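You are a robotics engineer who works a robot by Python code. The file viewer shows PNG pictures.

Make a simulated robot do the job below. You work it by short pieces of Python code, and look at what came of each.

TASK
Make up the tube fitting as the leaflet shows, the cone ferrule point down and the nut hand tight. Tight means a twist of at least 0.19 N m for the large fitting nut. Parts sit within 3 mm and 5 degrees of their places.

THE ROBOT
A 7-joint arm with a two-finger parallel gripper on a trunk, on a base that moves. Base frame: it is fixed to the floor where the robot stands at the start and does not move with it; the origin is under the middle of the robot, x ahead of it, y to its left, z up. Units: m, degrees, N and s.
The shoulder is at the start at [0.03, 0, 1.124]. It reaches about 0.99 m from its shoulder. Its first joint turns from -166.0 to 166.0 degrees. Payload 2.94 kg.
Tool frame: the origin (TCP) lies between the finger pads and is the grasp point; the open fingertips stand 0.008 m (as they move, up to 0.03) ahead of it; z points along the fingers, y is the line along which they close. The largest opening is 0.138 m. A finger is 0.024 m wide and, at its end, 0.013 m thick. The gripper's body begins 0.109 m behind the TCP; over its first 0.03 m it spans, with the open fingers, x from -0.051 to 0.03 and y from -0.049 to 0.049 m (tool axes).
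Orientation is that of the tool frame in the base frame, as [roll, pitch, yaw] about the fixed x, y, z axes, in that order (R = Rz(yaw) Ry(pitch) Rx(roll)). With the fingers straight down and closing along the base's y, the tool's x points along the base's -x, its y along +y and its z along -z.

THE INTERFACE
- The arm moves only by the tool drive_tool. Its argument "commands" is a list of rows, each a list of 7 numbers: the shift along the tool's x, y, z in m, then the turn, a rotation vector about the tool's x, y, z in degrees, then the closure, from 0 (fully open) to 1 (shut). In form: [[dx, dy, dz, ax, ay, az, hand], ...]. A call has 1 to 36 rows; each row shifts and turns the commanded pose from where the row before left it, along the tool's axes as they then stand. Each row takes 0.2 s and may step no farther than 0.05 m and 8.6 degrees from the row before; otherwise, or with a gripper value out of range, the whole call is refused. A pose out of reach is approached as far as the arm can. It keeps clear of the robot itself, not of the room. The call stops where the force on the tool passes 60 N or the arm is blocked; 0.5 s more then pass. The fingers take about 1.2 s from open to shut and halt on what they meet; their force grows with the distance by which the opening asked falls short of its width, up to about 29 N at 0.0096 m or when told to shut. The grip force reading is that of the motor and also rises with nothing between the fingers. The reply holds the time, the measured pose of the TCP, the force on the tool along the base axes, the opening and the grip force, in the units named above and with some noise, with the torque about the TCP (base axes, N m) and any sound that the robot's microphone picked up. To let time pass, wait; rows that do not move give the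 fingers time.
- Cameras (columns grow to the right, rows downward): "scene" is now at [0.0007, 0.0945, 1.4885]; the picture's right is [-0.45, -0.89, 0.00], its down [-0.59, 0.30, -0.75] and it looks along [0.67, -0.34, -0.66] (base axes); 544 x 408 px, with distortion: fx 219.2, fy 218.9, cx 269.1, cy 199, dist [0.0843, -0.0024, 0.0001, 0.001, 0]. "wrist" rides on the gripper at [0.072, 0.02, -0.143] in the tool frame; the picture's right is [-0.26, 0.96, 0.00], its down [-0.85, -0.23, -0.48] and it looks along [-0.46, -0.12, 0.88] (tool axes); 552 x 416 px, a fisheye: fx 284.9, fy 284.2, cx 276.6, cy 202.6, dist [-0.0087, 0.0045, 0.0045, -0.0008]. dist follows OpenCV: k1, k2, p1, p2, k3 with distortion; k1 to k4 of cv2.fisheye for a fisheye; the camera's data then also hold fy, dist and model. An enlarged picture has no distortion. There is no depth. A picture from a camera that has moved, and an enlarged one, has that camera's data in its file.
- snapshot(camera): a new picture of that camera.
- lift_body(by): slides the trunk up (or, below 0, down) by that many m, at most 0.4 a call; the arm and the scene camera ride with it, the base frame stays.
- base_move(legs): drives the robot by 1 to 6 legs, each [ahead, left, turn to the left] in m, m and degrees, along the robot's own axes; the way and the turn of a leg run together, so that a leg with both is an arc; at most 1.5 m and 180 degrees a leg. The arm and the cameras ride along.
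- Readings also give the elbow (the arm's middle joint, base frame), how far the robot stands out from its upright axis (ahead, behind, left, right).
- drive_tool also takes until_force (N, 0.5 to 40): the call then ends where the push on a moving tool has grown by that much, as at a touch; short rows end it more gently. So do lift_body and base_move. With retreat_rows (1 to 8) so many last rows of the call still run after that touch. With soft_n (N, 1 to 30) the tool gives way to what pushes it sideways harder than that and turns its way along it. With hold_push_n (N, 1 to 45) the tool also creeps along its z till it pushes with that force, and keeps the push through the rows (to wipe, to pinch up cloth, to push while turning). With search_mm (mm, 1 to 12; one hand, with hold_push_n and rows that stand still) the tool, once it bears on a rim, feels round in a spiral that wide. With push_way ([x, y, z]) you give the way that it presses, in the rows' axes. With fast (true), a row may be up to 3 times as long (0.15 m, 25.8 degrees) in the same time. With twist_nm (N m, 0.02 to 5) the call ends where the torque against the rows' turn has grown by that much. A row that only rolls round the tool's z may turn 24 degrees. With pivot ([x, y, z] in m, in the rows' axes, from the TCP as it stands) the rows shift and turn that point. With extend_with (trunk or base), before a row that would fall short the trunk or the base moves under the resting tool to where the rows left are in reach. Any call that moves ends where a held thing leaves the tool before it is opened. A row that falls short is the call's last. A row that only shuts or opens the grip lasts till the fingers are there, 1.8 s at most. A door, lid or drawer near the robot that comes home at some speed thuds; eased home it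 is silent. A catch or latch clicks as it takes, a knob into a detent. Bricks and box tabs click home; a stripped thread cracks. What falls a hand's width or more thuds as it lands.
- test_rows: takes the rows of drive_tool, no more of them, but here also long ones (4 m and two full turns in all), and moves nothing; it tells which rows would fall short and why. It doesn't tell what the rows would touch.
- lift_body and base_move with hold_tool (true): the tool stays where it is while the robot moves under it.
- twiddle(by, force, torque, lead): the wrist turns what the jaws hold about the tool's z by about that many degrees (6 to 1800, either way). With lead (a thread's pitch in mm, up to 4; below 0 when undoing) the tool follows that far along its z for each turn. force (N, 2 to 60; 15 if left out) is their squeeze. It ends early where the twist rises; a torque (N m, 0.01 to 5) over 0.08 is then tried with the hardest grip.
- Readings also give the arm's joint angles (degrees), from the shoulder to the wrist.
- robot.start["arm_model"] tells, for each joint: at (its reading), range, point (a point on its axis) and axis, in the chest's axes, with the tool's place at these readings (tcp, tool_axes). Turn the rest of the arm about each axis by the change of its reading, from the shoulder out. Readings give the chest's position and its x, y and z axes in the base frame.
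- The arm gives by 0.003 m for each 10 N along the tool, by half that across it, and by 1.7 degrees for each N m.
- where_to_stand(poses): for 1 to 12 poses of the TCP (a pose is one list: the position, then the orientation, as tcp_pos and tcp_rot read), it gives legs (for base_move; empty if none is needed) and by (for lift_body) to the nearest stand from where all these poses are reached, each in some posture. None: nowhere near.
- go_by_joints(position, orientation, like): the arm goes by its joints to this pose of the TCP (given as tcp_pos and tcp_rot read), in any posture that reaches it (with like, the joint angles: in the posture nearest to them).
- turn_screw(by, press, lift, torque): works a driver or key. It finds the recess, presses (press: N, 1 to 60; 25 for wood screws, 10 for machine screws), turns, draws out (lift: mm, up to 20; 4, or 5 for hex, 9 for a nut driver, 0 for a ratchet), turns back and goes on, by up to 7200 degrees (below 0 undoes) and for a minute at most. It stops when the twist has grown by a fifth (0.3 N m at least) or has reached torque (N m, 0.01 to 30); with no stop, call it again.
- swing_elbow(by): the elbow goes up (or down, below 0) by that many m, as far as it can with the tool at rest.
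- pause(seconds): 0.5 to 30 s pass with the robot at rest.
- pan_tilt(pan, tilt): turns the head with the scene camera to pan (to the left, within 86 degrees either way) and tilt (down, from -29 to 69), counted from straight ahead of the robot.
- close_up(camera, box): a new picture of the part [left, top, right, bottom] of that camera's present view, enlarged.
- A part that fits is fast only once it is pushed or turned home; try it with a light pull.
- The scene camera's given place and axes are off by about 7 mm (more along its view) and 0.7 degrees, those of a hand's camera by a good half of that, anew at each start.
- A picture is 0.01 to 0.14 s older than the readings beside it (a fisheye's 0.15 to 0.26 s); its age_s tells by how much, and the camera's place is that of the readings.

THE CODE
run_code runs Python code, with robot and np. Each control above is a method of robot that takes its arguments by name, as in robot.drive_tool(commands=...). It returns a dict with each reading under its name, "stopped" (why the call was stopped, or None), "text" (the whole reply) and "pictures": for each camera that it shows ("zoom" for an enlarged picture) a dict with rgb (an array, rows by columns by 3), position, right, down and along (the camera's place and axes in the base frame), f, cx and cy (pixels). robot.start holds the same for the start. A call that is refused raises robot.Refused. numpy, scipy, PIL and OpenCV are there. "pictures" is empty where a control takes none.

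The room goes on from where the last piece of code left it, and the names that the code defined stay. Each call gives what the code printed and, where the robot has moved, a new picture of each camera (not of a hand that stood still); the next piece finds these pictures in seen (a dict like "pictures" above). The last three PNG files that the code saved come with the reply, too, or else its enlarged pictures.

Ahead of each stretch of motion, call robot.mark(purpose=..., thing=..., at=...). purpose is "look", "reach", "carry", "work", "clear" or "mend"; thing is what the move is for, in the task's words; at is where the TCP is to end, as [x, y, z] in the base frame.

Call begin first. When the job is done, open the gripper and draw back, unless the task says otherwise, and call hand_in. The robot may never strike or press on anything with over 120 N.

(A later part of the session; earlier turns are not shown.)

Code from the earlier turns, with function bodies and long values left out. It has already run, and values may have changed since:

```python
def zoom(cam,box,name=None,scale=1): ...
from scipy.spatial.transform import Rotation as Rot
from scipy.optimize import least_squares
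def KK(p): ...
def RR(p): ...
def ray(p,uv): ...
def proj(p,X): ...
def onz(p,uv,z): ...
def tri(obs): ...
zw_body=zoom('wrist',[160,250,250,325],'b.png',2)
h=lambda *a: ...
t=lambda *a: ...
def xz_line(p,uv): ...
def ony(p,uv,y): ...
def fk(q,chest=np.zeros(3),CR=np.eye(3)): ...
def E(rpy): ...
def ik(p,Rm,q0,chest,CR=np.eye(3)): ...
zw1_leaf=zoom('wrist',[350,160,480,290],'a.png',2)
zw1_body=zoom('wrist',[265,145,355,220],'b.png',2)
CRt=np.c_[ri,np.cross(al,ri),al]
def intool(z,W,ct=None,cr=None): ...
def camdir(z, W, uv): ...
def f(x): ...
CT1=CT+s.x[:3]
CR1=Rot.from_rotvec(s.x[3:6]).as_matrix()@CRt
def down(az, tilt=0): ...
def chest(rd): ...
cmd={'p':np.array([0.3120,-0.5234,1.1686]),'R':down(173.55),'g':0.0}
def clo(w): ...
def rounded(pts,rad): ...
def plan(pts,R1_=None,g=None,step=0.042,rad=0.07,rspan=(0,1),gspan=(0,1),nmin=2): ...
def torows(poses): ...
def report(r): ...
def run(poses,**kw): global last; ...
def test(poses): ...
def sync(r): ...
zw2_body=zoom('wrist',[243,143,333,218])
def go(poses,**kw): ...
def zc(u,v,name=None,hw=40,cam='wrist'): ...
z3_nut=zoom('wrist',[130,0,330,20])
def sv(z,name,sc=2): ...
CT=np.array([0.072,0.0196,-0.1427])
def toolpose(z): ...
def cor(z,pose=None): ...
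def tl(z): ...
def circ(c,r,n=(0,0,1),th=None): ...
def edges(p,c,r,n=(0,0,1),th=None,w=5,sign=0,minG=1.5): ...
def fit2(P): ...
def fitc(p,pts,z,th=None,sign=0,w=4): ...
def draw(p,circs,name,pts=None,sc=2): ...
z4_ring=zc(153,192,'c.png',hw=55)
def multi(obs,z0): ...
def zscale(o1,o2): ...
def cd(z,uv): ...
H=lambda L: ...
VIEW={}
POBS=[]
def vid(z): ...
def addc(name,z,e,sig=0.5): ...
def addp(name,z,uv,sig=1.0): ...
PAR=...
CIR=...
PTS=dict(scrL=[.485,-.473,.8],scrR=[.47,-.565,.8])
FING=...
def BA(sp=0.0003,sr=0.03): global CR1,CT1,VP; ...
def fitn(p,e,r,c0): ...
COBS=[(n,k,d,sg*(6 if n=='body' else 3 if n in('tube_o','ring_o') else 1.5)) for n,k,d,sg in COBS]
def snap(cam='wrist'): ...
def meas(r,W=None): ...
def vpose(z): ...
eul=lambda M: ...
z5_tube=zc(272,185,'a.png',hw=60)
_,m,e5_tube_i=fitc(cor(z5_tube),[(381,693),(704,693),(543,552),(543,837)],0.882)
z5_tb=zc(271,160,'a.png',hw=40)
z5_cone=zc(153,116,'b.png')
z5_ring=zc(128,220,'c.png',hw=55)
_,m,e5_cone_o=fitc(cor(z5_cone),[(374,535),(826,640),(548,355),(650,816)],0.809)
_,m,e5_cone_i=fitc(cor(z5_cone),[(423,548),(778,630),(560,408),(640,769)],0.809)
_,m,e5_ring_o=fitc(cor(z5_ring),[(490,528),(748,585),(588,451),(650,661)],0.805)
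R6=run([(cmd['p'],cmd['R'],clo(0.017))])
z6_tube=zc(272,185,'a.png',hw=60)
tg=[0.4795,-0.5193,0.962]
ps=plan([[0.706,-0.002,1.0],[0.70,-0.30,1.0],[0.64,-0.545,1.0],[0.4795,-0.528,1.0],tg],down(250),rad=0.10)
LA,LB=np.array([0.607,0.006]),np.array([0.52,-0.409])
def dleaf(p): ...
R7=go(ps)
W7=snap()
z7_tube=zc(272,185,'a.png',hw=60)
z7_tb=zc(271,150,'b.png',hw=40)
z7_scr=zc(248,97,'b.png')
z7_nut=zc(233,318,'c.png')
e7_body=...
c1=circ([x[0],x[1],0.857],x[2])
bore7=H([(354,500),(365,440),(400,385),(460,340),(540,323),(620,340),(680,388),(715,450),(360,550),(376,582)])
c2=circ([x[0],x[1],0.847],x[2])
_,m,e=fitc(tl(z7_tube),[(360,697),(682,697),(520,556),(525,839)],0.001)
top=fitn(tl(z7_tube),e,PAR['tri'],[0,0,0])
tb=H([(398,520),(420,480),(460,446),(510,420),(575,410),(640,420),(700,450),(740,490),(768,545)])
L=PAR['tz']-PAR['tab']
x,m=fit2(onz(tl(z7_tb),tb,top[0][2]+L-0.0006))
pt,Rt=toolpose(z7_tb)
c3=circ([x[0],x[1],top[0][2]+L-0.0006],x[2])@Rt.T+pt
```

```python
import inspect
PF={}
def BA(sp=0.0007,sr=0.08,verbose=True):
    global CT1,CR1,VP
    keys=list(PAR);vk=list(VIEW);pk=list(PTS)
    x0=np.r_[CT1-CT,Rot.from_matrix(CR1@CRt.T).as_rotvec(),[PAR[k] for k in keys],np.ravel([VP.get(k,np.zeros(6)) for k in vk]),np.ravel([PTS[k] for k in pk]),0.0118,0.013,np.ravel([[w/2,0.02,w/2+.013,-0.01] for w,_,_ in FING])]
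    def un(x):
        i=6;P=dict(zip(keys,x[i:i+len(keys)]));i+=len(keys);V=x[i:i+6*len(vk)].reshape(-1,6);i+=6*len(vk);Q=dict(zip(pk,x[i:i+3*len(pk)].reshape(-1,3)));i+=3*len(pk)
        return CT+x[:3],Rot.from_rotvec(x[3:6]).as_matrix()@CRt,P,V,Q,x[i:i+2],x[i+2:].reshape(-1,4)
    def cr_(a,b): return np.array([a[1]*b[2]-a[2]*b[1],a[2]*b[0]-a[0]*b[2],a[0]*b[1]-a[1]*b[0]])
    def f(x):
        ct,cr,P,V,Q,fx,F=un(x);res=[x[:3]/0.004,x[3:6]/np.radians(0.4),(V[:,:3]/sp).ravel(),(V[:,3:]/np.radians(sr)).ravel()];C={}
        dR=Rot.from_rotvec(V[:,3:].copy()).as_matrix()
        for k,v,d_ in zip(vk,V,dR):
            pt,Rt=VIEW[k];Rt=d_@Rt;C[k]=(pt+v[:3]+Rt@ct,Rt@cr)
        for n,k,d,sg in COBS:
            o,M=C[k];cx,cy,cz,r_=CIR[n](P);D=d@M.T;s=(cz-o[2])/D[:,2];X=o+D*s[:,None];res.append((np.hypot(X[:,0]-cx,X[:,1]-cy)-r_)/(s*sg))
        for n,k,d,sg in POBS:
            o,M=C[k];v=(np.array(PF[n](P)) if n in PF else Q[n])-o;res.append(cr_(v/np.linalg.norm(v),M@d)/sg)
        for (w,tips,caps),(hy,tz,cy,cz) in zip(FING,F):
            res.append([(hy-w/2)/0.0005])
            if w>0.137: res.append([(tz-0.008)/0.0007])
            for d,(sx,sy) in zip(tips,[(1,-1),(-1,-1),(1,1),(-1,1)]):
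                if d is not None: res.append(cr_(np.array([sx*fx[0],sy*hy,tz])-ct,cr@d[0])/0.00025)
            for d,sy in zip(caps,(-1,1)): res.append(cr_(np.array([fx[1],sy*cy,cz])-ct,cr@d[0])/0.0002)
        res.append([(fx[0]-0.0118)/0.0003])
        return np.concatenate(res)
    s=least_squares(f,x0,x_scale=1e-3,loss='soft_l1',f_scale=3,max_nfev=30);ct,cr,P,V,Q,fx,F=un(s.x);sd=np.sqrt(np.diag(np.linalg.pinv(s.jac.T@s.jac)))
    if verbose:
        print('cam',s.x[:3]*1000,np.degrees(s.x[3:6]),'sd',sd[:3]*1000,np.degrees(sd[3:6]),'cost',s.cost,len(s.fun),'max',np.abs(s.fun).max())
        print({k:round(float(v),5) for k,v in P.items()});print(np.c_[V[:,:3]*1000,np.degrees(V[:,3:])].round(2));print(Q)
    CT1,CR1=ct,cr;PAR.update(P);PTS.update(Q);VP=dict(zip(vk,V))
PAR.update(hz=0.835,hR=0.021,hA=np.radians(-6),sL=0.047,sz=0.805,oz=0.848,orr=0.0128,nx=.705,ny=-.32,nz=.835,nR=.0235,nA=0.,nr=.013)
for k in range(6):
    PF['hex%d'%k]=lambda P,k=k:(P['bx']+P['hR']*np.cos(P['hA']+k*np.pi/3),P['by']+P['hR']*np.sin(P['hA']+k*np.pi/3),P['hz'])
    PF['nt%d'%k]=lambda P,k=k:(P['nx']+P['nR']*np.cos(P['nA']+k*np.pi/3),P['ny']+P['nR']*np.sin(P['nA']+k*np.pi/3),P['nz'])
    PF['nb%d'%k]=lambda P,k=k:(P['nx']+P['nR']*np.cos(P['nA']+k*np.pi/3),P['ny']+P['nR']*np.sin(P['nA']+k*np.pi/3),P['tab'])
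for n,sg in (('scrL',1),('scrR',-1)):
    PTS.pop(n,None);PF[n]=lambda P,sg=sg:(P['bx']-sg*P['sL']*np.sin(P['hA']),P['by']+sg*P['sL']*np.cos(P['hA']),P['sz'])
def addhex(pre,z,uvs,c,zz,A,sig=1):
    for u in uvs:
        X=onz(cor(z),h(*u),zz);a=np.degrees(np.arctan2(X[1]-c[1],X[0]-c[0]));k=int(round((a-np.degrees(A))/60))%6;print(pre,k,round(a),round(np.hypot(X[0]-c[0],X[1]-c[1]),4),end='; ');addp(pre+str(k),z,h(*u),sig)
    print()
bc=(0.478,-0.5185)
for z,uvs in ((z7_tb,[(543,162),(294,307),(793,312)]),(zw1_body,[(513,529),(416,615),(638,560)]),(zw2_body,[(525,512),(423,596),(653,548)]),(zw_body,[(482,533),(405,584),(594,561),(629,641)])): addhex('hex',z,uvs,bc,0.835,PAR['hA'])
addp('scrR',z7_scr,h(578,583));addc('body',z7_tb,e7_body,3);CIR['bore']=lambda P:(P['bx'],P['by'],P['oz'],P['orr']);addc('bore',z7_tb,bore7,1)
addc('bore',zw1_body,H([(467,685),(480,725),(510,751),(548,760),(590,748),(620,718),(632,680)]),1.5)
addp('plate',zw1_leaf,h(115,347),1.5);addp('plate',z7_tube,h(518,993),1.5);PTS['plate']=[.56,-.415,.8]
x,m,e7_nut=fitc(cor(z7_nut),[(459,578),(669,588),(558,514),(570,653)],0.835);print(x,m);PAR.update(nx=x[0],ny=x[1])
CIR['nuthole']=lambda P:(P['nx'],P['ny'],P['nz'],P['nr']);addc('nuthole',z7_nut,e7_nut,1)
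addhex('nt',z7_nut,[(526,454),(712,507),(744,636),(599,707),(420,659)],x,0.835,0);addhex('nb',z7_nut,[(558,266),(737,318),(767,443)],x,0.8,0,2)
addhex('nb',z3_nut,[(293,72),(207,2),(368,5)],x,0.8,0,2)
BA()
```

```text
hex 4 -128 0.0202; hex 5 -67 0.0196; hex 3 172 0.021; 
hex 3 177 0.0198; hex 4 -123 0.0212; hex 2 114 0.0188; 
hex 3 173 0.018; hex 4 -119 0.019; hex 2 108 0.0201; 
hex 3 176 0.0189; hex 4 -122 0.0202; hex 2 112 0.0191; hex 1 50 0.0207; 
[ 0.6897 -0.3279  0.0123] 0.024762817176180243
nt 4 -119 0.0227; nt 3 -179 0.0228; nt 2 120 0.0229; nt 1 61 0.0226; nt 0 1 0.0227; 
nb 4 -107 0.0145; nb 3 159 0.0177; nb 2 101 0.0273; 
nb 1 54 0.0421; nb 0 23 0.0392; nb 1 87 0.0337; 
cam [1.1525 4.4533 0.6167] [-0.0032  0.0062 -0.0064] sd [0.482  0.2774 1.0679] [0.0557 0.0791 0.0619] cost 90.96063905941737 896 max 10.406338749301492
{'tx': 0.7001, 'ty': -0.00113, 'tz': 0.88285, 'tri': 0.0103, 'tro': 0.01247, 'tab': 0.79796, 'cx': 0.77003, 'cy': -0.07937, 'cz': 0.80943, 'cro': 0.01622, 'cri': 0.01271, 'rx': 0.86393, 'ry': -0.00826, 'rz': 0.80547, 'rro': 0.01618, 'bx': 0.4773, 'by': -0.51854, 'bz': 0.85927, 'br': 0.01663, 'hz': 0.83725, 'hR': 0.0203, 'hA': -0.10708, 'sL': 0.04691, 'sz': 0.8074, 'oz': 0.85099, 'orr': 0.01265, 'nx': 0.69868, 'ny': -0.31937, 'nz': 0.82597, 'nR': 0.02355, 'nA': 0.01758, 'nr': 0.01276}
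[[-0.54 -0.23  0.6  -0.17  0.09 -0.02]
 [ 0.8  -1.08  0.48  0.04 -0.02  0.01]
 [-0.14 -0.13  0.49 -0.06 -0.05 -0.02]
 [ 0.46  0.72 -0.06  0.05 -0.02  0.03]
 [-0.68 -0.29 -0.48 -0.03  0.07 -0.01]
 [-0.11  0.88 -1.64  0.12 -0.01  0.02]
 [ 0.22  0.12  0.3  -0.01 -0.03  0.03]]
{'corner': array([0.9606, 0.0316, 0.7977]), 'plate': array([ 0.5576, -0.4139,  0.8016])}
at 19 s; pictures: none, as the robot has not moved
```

```python
n,k,d,sg=POBS[-1];POBS[-1]=('nb2',k,d,sg);BA()
_,m,e=fitc(tl(z7_tube),[(360,697),(682,697),(520,556),(525,839)],0.001);top=fitn(tl(z7_tube),e,PAR['tri'],[0,0,0])
L=PAR['tz']-PAR['tab'];x,m=fit2(onz(tl(z7_tb),tb,top[0][2]+L-0.0006));TB=np.array([x[0],x[1],top[0][2]+L]);TA=(TB-top[0])/np.linalg.norm(TB-top[0]);print(top,TB,x[2],np.degrees(TA[:2]))
def upright(Rm,ax):
    a=Rm@ax;v=np.cross(a,[0,0,-1.]);return Rot.from_rotvec(v/np.linalg.norm(v)*np.arcsin(np.linalg.norm(v))).as_matrix()@Rm
cmd['p'],cmd['R']=vpose(z7_tb)
Rg=upright(cmd['R'],TA);tg=np.array([PAR['bx'],PAR['by'],0.8585])-Rg@TB;print(cmd['p'],tg,eul(Rg))
robot.mark(purpose='carry',thing='tube',at=[round(float(v),4) for v in tg])
R8=go(plan([np.r_[tg[:2],tg[2]+0.006],tg],Rg,step=0.008,rspan=(0,0.7)))
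z8_tube=zc(272,185,'a.png',hw=60);z8_tb=zc(271,150,'b.png',hw=40);z8_scr=zc(250,100,'c.png')
print(toolpose(z8_tb)[0],eul(toolpose(z8_tb)[1]),eul(meas(R8)[1]))
```

```text
cam [1.2826 4.5842 0.6923] [ 0.0175 -0.0503  0.0424] sd [0.4824 0.2763 1.0679] [0.0557 0.0781 0.0609] cost 55.50127089517743 896 max 2.8644614490365656
{'tx': 0.69999, 'ty': -0.00078, 'tz': 0.88211, 'tri': 0.01032, 'tro': 0.0125, 'tab': 0.79724, 'cx': 0.76995, 'cy': -0.07922, 'cz': 0.80872, 'cro': 0.01625, 'cri': 0.01273, 'rx': 0.86412, 'ry': -0.00807, 'rz': 0.80477, 'rro': 0.01621, 'bx': 0.47774, 'by': -0.51878, 'bz': 0.85937, 'br': 0.01664, 'hz': 0.83737, 'hR': 0.02031, 'hA': -0.10799, 'sL': 0.04691, 'sz': 0.80756, 'oz': 0.8511, 'orr': 0.01266, 'nx': 0.70071, 'ny': -0.31873, 'nz': 0.82527, 'nR': 0.02367, 'nA': 0.0148, 'nr': 0.01284}
[[-0.73 -0.26  0.68 -0.16  0.11 -0.05]
 [ 0.59 -0.96  0.28  0.04 -0.   -0.  ]
 [-0.03 -0.    0.47 -0.05 -0.06 -0.  ]
 [ 0.51  0.75 -0.02  0.05 -0.02  0.03]
 [-0.6  -0.29 -0.44 -0.03  0.06 -0.01]
 [-0.3   1.06 -2.01  0.11 -0.01  0.02]
 [ 0.54 -0.24  0.53 -0.01 -0.05 -0.01]]
{'corner': array([0.9609, 0.0317, 0.7971]), 'plate': array([ 0.5583, -0.4142,  0.8018])}
(array([ 0.0006, -0.0006,  0.0014]), array([0.0396, 1.1037]), np.float64(0.009643808253322061)) [0.0009 0.0011 0.0863] 0.012421129440379996 [0.1835 1.1821]
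[ 0.4758 -0.5179  0.9625] [ 0.4773 -0.518   0.9448] [-178.82    0.18 -110.22]
t 19.8 stopped None pos [0.4794, -0.5186, 0.9453] dpos mm [ 2.1 -0.6  0.5] drot [ 0.08  0.17 -0.08] F [0.1, -0.4, -0.9] T [0.03, 0.02, -0.02] w 0.0246 ff 20.0 q [34.0, 31.2, -5.7, 120.7, 7.7, 27.7, -122.0] elbow [0.3462, -0.3676, 1.5079] chest [0.1568, -0.2225, 1.2188]
   > joints allow a turn about the tool's z of: [340.0, -110.0]
[ 0.4781 -0.5196  0.9449] [-179.09    0.2  -110.15] [-179.05    0.22 -110.18]
at 20 s; pictures: scene, wrist, a.png, b.png, c.png
```

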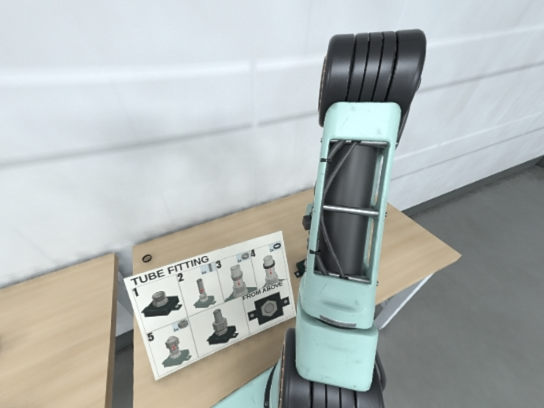

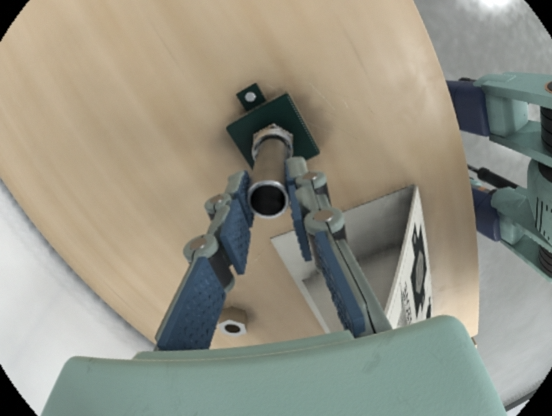

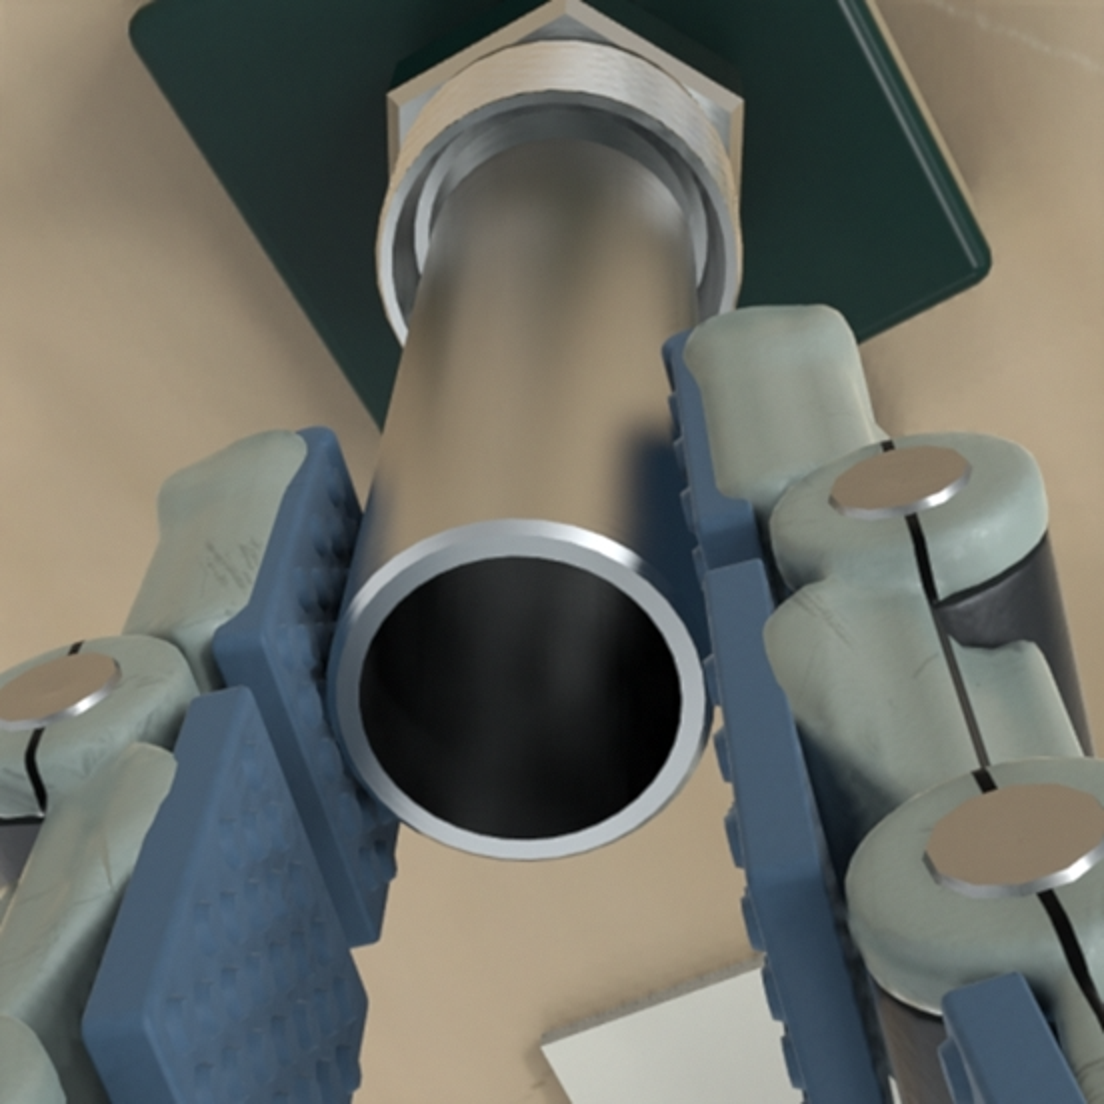

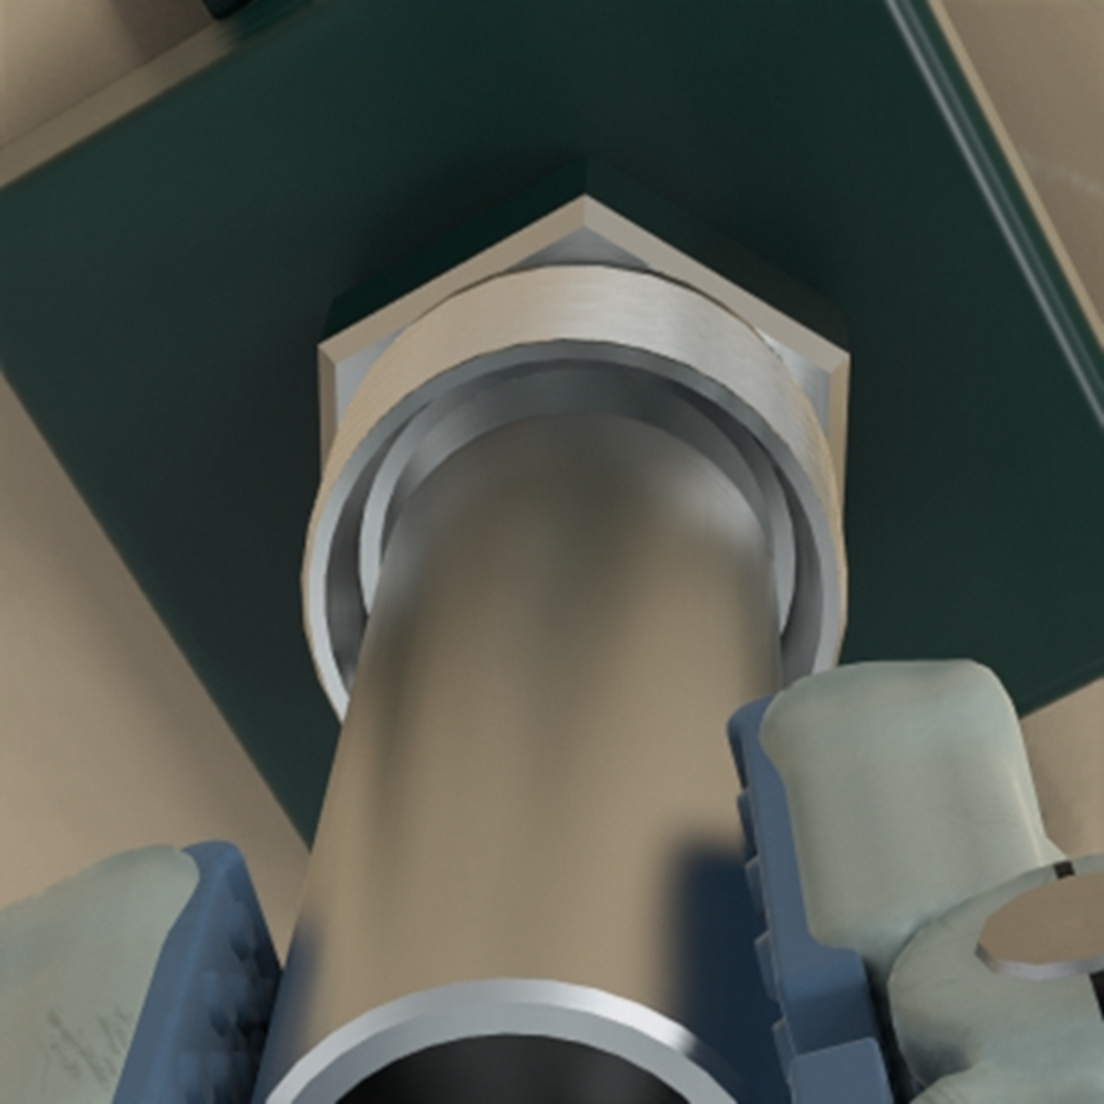

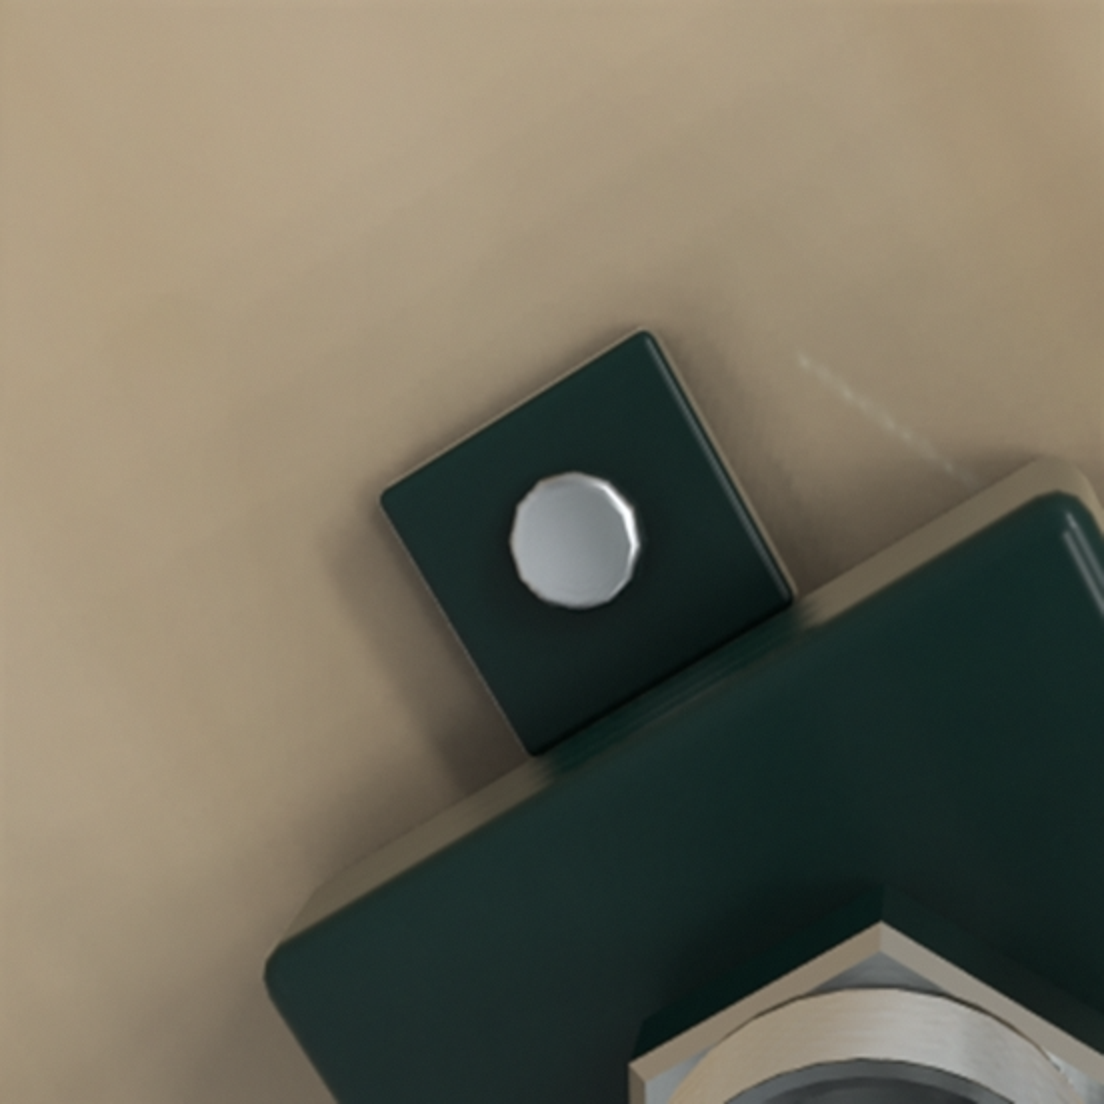

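```python
bc=(PAR['bx'],PAR['by'])
addhex('hex',z8_tb,[(585,194),(319,347),(850,353)],bc,0.837,PAR['hA']);addp('scrR',z8_scr,h(575,541));addp('plate',z8_tube,h(541,1047),1.5)
x,m,e8_body=fitc(cor(z8_tb),[(309,585),(330,490),(385,410),(470,358),(575,339),(690,366),(775,435),(825,520),(840,610),(320,660)],0.859,w=2);print(x,m,len(e8_body));addc('body',z8_tb,e8_body,2)
BA()
def tubein():
    _,m,e=fitc(tl(z8_tube),[(360,697),(682,697),(520,556),(525,839)],0.001);top=fitn(tl(z8_tube),e,PAR['tri'],[0,0,0])
    L=PAR['tz']-PAR['tab'];x,m=fit2(onz(tl(z7_tb),tb,top[0][2]+L-0.0006));return top[0],np.array([x[0],x[1],top[0][2]+L])
TT,TB=tubein();pt,Rt=vpose(z8_tb);B=np.array([PAR['bx'],PAR['by'],PAR['bz']])
print('tube bottom rel body',(pt+Rt@TB-B)*1000,'top',(pt+Rt@TT-B)*1000)
```

```text
hex 4 -122 0.0212; hex 5 -66 0.0219; hex 3 178 0.0196; 
[ 0.4783 -0.5205  0.0165] 0.025938905024312092 65
cam [1.0943 4.5738 0.817 ] [ 0.0234 -0.0144  0.0433] sd [0.4693 0.2724 1.0555] [0.0541 0.0735 0.0594] cost 59.96305743435328 950 max 3.011945868855691
{'tx': 0.70009, 'ty': -0.00071, 'tz': 0.88172, 'tri': 0.01033, 'tro': 0.01251, 'tab': 0.79662, 'cx': 0.77017, 'cy': -0.07926, 'cz': 0.80813, 'cro': 0.01627, 'cri': 0.01275, 'rx': 0.86445, 'ry': -0.00802, 'rz': 0.80417, 'rro': 0.01623, 'bx': 0.47831, 'by': -0.51918, 'bz': 0.85787, 'br': 0.01669, 'hz': 0.83598, 'hR': 0.02038, 'hA': -0.10765, 'sL': 0.04703, 'sz': 0.80595, 'oz': 0.84968, 'orr': 0.0127, 'nx': 0.70102, 'ny': -0.31932, 'nz': 0.82467, 'nR': 0.02366, 'nA': 0.01526, 'nr': 0.01283}
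[[-0.7  -0.21  0.77 -0.16  0.1  -0.04]
 [ 0.62 -1.01  0.25  0.05  0.   -0.  ]
 [-0.12  0.12  0.28 -0.03 -0.04 -0.  ]
 [ 0.56  0.55 -0.    0.04 -0.03  0.03]
 [-0.54 -0.43 -0.43 -0.04  0.06 -0.02]
 [-0.28  0.97 -2.11  0.12  0.01  0.02]
 [ 0.87 -0.85  0.19 -0.01 -0.06  0.  ]
 [-0.36  0.86  0.49 -0.01  0.   -0.01]]
{'corner': array([0.9614, 0.0318, 0.7965]), 'plate': array([ 0.559 , -0.4143,  0.8004])}
tube bottom rel body [-0.3678 -0.0172  0.5983] top [ 0.0007 -0.1288 85.7087]
at 20 s; pictures: none, as the robot has not moved
```

```python
cmd['p'],cmd['R']=vpose(z8_tb);p0=cmd['p'].copy()
ps=[(p0+np.array([0.0003*min(1,(i+1)/2),0,-0.0028*(i+1)]),cmd['R'],cmd['g']) for i in range(10)]
robot.mark(purpose='carry',thing='tube',at=[0.478,-0.519,0.921])
R9=run(ps,until_force=6)
z9_tube=zc(272,185,'a.png',hw=60);z9_tb=zc(271,150,'b.png',hw=40)
print(p0,toolpose(z9_tb)[0],eul(toolpose(z9_tb)[1]),eul(meas(R9)[1]))
```

```text
t 22.2 stopped stopped in row 10: the force on the tool changed by as much as was asked; the commanded pose now lies on the row's line, as far along as the tool got pos [0.4784, -0.518, 0.9248] dpos mm [0.4 0.7 7.4] drot [-0.25 -0.43 -0.14] F [0.4, -0.3, 0.6] T [-0.01, 0.03, 0.02] w 0.0246 ff 20.0 q [35.0, 33.9, -4.6, 121.1, 8.1, 24.2, -122.4] elbow [0.3548, -0.3797, 1.4965] chest [0.1566, -0.2225, 1.2187]
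   > joints allow a turn about the tool's z of: [340.0, -110.0]
   > stopped in row 10: the force on the tool changed by as much as was asked; the commanded pose now lies on the row's line, as far along as the tool got
[ 0.4777 -0.5187  0.9454] [ 0.4803 -0.5197  0.9238] [-178.57    0.14 -110.27] [-178.62    0.15 -110.26]
at 22 s; pictures: scene, wrist, a.png, b.png
```

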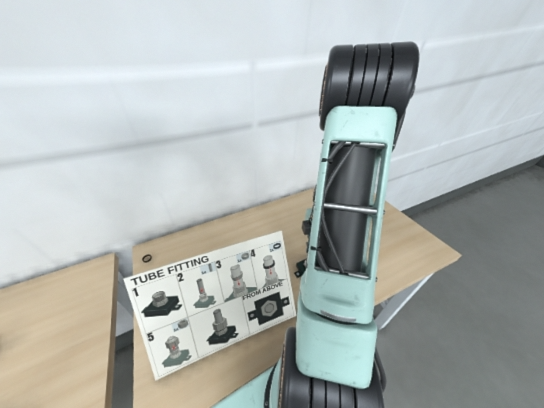

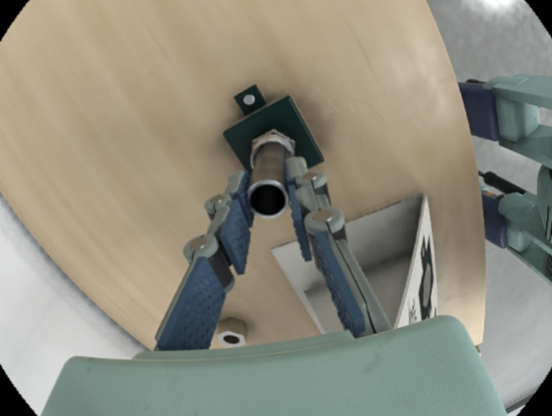

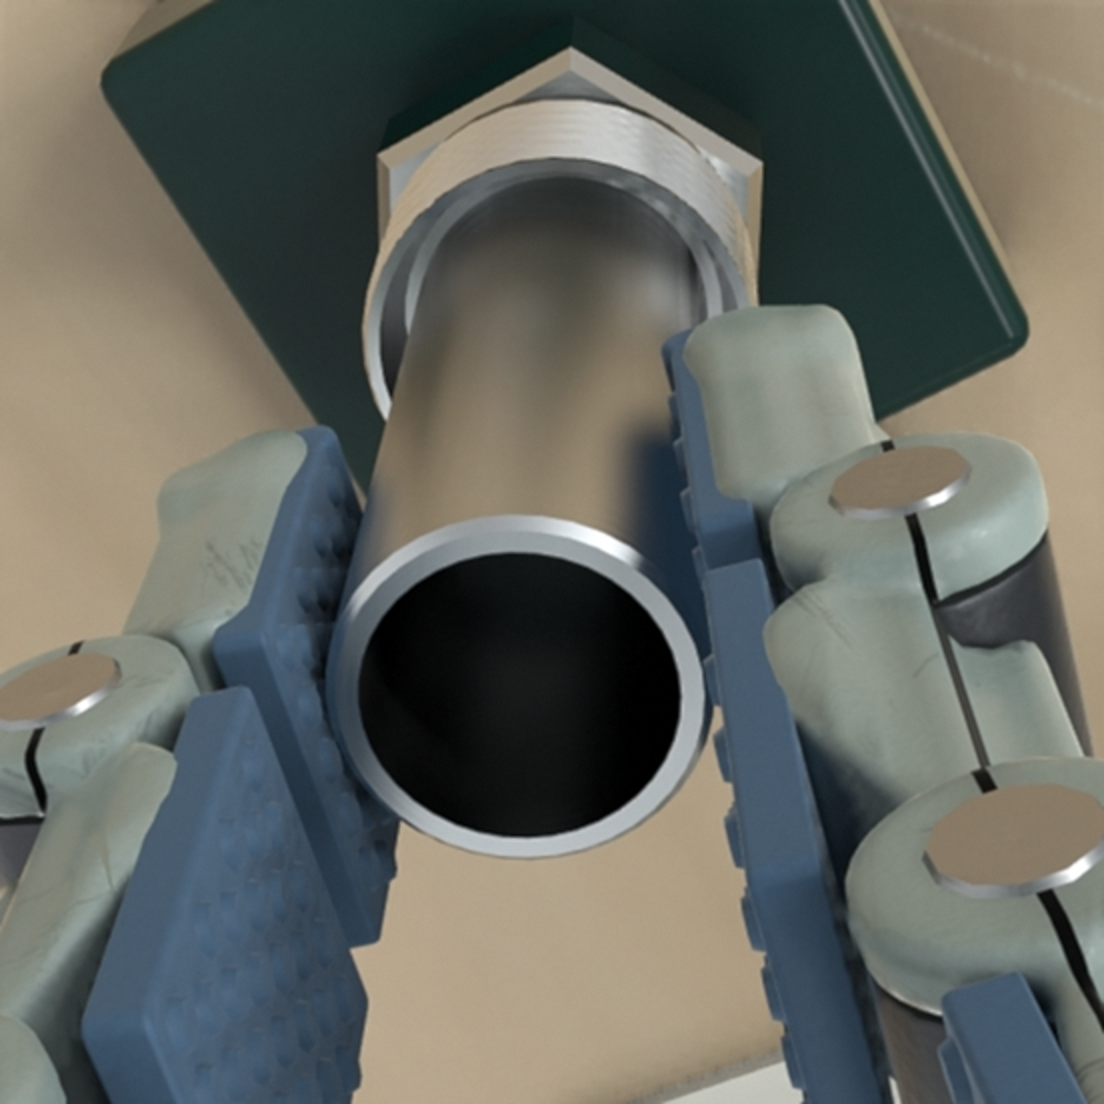

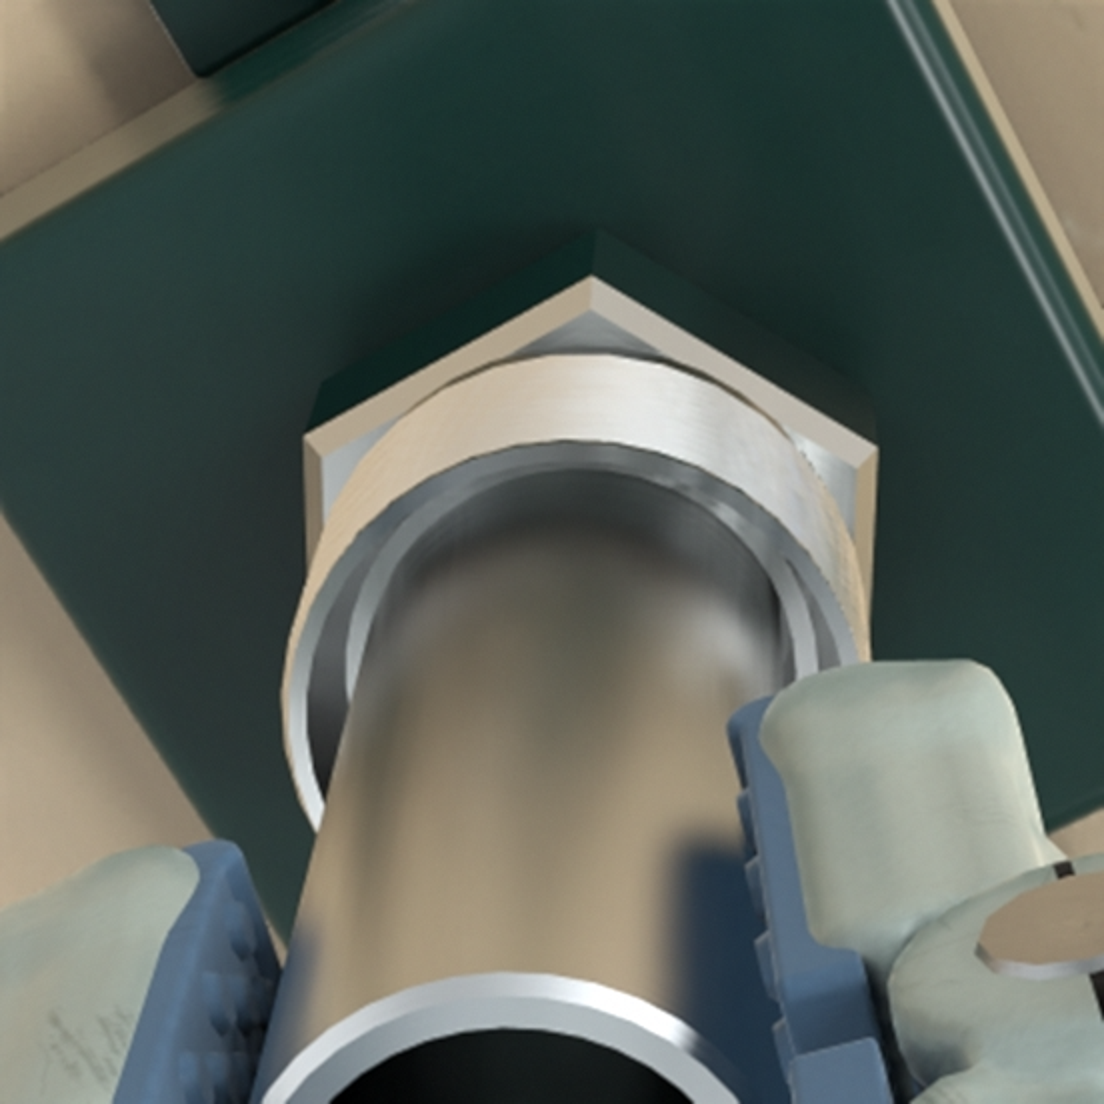

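```python
addhex('hex',z9_tb,[(591,274),(304,435),(879,448)],bc,0.837,PAR['hA'])
x,m,e9_body=fitc(cor(z9_tb),[(290,700),(315,600),(375,515),(470,457),(575,440),(690,464),(790,535),(845,625),(305,795)],0.858,w=2);print(x,m,len(e9_body));addc('body',z9_tb,e9_body,2)
BA(verbose=False)
vc=lambda z:cor(z,vpose(z))
def zof(z,uv,r_,c,z0=0.84):
    return least_squares(lambda x:np.hypot(*(onz(vc(z),uv,x[0])[:2]-c))-r_,[z0],x_scale=1e-3).x[0]
bc=np.array([PAR['bx'],PAR['by']])
print('floor z',zof(zw1_body,h(540,724),PAR['orr'],bc),zof(zw2_body,h(543,714),PAR['orr'],bc),zof(zw_body,h(520,671),PAR['orr'],bc),'rim',PAR['bz'])
_,m,e=fitc(tl(z9_tube),[(360,694),(682,694),(520,552),(525,836)],0.001);top=fitn(tl(z9_tube),e,PAR['tri'],[0,0,0]);pt,Rt=vpose(z9_tb)
print(top,pt,'tube top',pt+Rt@top[0],'bottom z',(pt+Rt@top[0])[2]-(PAR['tz']-PAR['tab']),bc)
```

```text
hex 4 -117 0.0202; hex 5 -61 0.0229; hex 3 177 0.0174; 
[ 0.4806 -0.5203  0.0165] 0.03350918118615043 63
floor z 0.8372000858939344 0.837326134297153 0.8368095561192123 rim 0.8568417821607067
(array([ 0.0006, -0.0007,  0.0017]), array([-0.3929,  1.1394]), np.float64(0.009325791441442029)) [ 0.4785 -0.5192  0.9241] tube top [ 0.4789 -0.52    0.9224] bottom z 0.8372979642010939 [ 0.4791 -0.5193]
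at 22 s; pictures: none, as the robot has not moved
```

```python
cmd['p'],cmd['R']=vpose(z9_tb)
robot.mark(purpose='clear',thing='tube',at=[0.4785,-0.519,0.924])
R10=run([(cmd['p'],cmd['R'],clo(0.046))])
z10_tube=zc(272,185,'a.png',hw=60)
tg=[PAR['cx'],PAR['cy'],0.853]
ps=plan([[0.4785,-0.5192,0.962],[0.4785,-0.522,1.0],[0.64,-0.545,1.0],[0.72,-0.30,0.98],[tg[0],tg[1],0.93],tg],down(258),rad=0.10,rspan=(0.1,0.9))
print(len(ps),np.array([dleaf(p[0]) for p in ps]).round(3));print(np.array([p[0] for p in ps[:5]]))
robot.mark(purpose='reach',thing='cone ferrule',at=[round(float(v),4) for v in tg])
R11=go(ps)
z11_cone=zc(272,170,'b.png',hw=45)
print(toolpose(z11_cone)[0],eul(toolpose(z11_cone)[1]),eul(meas(R11)[1]))
```

```text
t 23.0 stopped None pos [0.4784, -0.518, 0.9248] dpos mm [-0.1  1.2  0.7] drot [-0.02  0.03 -0.04] F [-0.4, 0.3, -0.3] T [-0.01, 0.02, -0.02] w 0.0463 ff 0.1 q [35.0, 33.9, -4.7, 121.1, 8.1, 24.2, -122.4] elbow [0.3548, -0.3797, 1.4965] chest [0.1567, -0.2225, 1.2188]
   > mean force: [0.25, -0.13, -0.06]
   > joints allow a turn about the tool's z of: [340.0, -110.0]
21 [0.118 0.118 0.119 0.119 0.132 0.149 0.158 0.157 0.157 0.162 0.166 0.169 0.172 0.174 0.175 0.176 0.176 0.177 0.177 0.177 0.177]
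[[ 0.4785 -0.5192  0.9322]
 [ 0.4785 -0.5194  0.9565]
 [ 0.4836 -0.5224  0.9956]
 [ 0.5226 -0.5283  1.    ]
 [ 0.5627 -0.5339  1.    ]]
t 27.6 stopped None pos [0.7703, -0.0766, 0.8538] dpos mm [0.  2.7 0.8] drot [0.26 0.25 0.  ] F [0.6, 0.1, -0.8] T [-0.03, -0.03, 0.01] w 0.0463 ff 0.0 q [-21.4, 62.8, -1.5, 73.2, 2.3, 44.1, -65.3] elbow [0.5096, -0.1391, 1.353] chest [0.1561, -0.2226, 1.2188]
   > joints allow a turn about the tool's z of: [270.0, -140.0]
[ 0.7706 -0.0793  0.8533] [ 179.81    0.14 -102.  ] [ 179.78    0.18 -102.02]
at 28 s; pictures: scene, wrist, a.png, b.png
```

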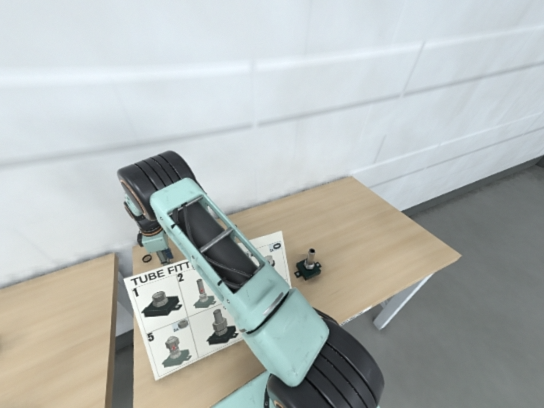

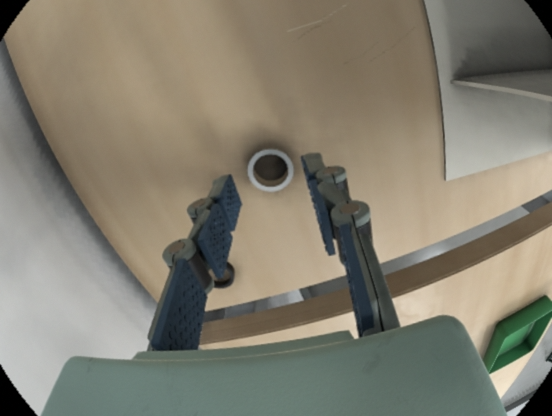

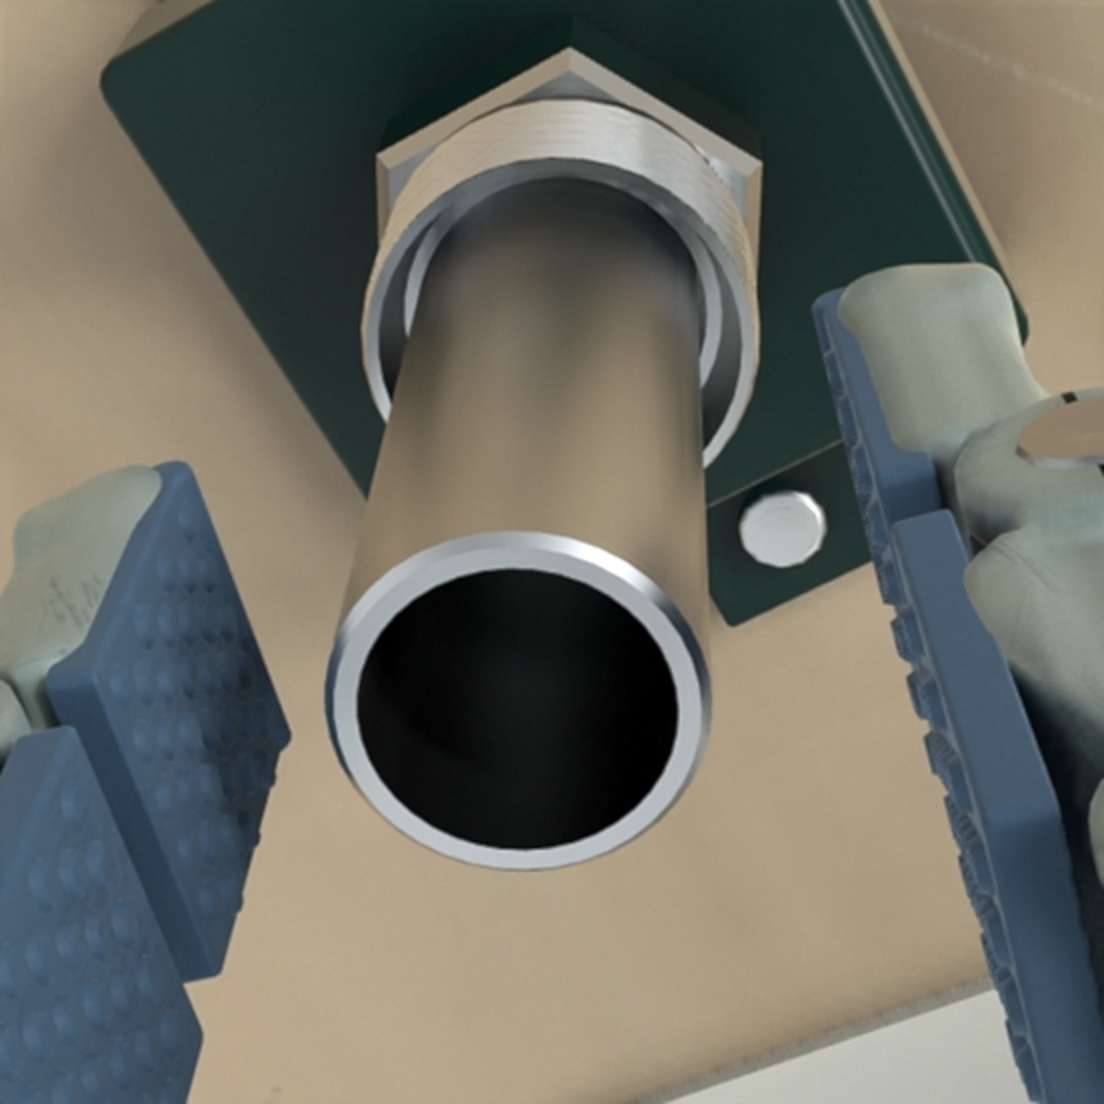

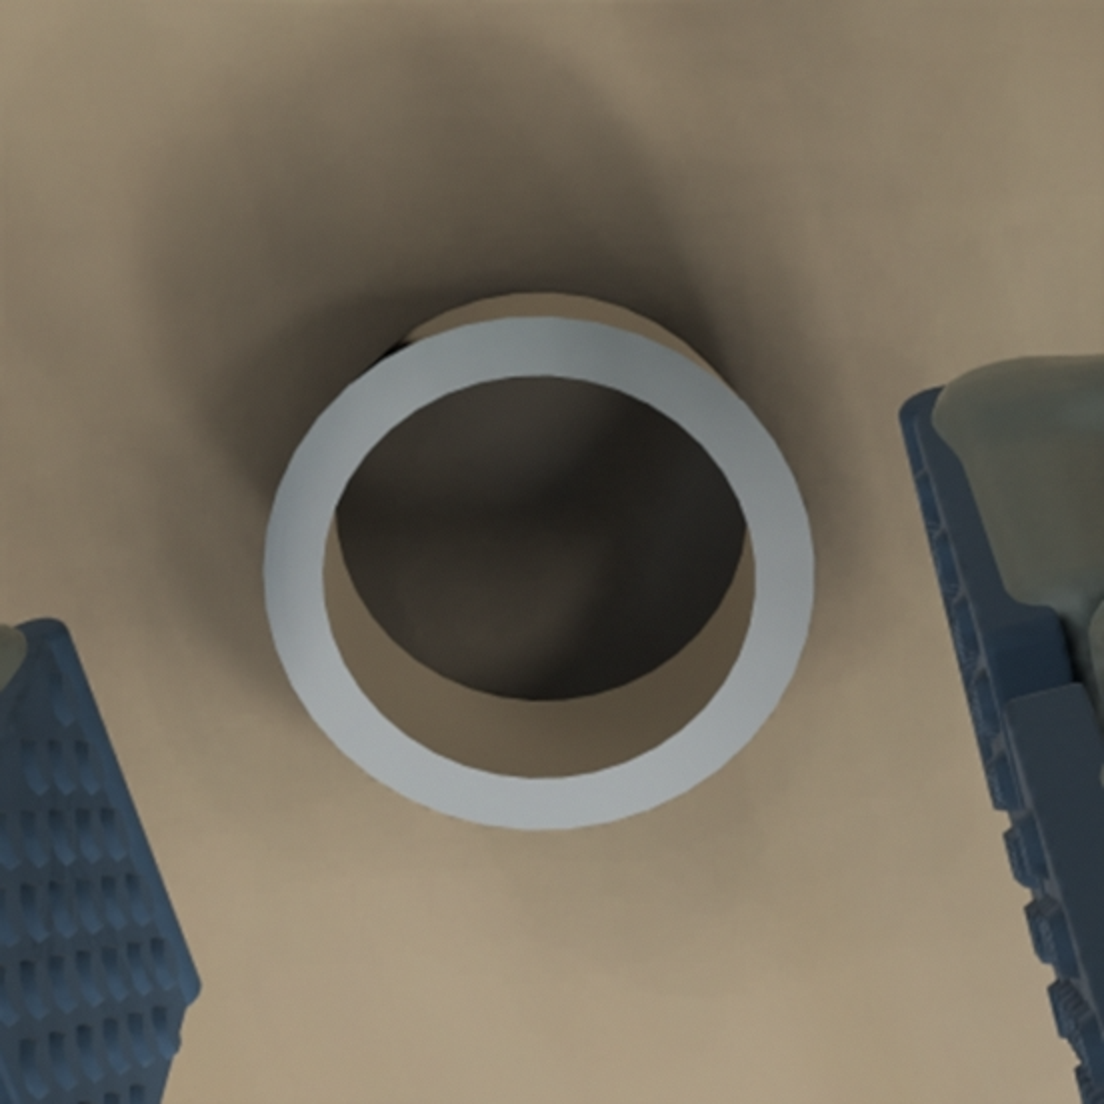

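```python
zs11=zoom('scene',[275,235,345,290],'c.png',2)
_,m,e11_o=fitc(cor(z11_cone),[(263,572),(814,572),(540,316),(540,829)],0.808);_,m,e11_i=fitc(cor(z11_cone),[(323,576),(756,576),(540,375),(540,778)],0.808)
addc('cone_o',z11_cone,e11_o,.75);addc('cone_i',z11_cone,e11_i,.75);addc('cone_b',z11_cone,H([(342,550),(365,607),(410,658),(470,690),(540,701),(610,690),(680,650),(725,595),(745,540)]),1.5)
x,m,e10=fitc(cor(z10_tube),[(357,708),(679,708),(518,568),(522,850)],0.922)
PAR.update(ux=x[0],uy=x[1],uz=0.922);CIR['tube2']=lambda P:(P['ux'],P['uy'],P['uz'],P['tri']);addc('tube2',z10_tube,e10,.75);addp('scrL',z10_tube,h(783,531))
print(vid(z10_tube)==vid(z9_tb))
addhex('hex',z10_tube,[(570,47),(377,154),(763,163)],bc,0.837,PAR['hA'])
BA()
ct_=fitn(tl(z11_cone),e11_o,PAR['cro'],[0,0,0.045]);print(ct_,fitn(tl(z11_cone),e11_i,PAR['cri'],[0,0,0.045]))
print('cone bottom outer r',np.hypot(*(onz(vc(z11_cone),h(545,292),PAR['tab'])[:2]-[PAR['cx'],PAR['cy']])))
cmd['p'],cmd['R']=vpose(z11_cone)
Rg=down(258);tg=np.array([PAR['cx'],PAR['cy'],PAR['cz']])-Rg@[0,0,0.0228]
robot.mark(purpose='reach',thing='cone ferrule',at=[round(float(v),4) for v in tg])
R12=go(plan([tg],Rg,clo(0.040),step=0.012))
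z12_cone=zc(270,183,'a.png',hw=45)
x,m,e=fitc(tl(z12_cone),(proj(tl(z12_cone),circ([0,0,0.0228],PAR['cri']))[::15]+.5)*2-.5,0.0228,w=12,sign=1);print(fitn(tl(z12_cone),e,PAR['cri'],[0,0,0.0228]),eul(meas(R12)[1]))
```

```text
False
hex 4 -122 0.0203; hex 5 -64 0.0218; hex 3 176 0.0189; 
cam [1.1522 4.4633 0.7971] [-0.     -0.0343  0.0117] sd [0.4479 0.2618 1.0428] [0.05   0.0667 0.0577] cost 75.41831575657312 1130 max 3.1087306486967408
{'tx': 0.70016, 'ty': -0.00087, 'tz': 0.88161, 'tri': 0.01034, 'tro': 0.01252, 'tab': 0.79654, 'cx': 0.77032, 'cy': -0.07941, 'cz': 0.80795, 'cro': 0.01627, 'cri': 0.01277, 'rx': 0.86456, 'ry': -0.00809, 'rz': 0.80407, 'rro': 0.01623, 'bx': 0.47958, 'by': -0.51929, 'bz': 0.85652, 'br': 0.01674, 'hz': 0.83481, 'hR': 0.0205, 'hA': -0.10845, 'sL': 0.0472, 'sz': 0.80458, 'oz': 0.84838, 'orr': 0.01274, 'nx': 0.70181, 'ny': -0.31965, 'nz': 0.82465, 'nR': 0.02365, 'nA': 0.01585, 'nr': 0.01283, 'ux': 0.48029, 'uy': -0.51927, 'uz': 0.92155}
[[-0.62 -0.39  0.8  -0.19  0.09 -0.03]
 [ 0.67 -1.22  0.23  0.03 -0.01 -0.  ]
 [-0.1   0.35  0.12 -0.01 -0.03  0.01]
 [ 0.78  0.42  0.1   0.03 -0.05  0.02]
 [-0.29 -0.52 -0.31 -0.05  0.03 -0.02]
 [-0.24  0.78 -2.18  0.11 -0.01  0.02]
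 [ 1.92 -1.24  0.   -0.02 -0.06  0.01]
 [ 0.66  0.44  0.28 -0.01 -0.01 -0.02]
 [-1.44  0.35  0.33 -0.01  0.02  0.01]
 [ 0.1   0.46  0.24  0.01  0.01 -0.  ]
 [-1.3   0.31 -0.22  0.01  0.03  0.02]]
{'corner': array([0.9616, 0.0318, 0.7964]), 'plate': array([ 0.5604, -0.4141,  0.7993])}
(array([0.0008, 0.0001, 0.0455]), array([ 0.2284, -0.2665]), np.float64(0.017032796596903182)) (array([0.0009, 0.0002, 0.0453]), array([ 0.2839, -0.2397]), np.float64(0.012585145883163909))
cone bottom outer r 0.014119755886203197
t 28.5 stopped None pos [0.772, -0.0807, 0.8316] dpos mm [ 1.7 -1.3  0.9] drot [0.36 0.23 0.  ] F [-0.4, 0.0, -0.3] T [0.02, 0.01, -0.02] w 0.0398 ff 0.1 q [-22.2, 65.6, -3.2, 71.9, 4.7, 42.7, -67.0] elbow [0.5155, -0.1344, 1.3375] chest [0.156, -0.2227, 1.2188]
   > joints allow a turn about the tool's z of: [270.0, -140.0]
(array([-0.0002,  0.0012,  0.0217]), array([ 0.4644, -0.2958]), np.float64(0.012055434259895803)) [ 179.8     0.26 -102.  ]
at 28 s; pictures: scene, wrist, c.png, a.png
```

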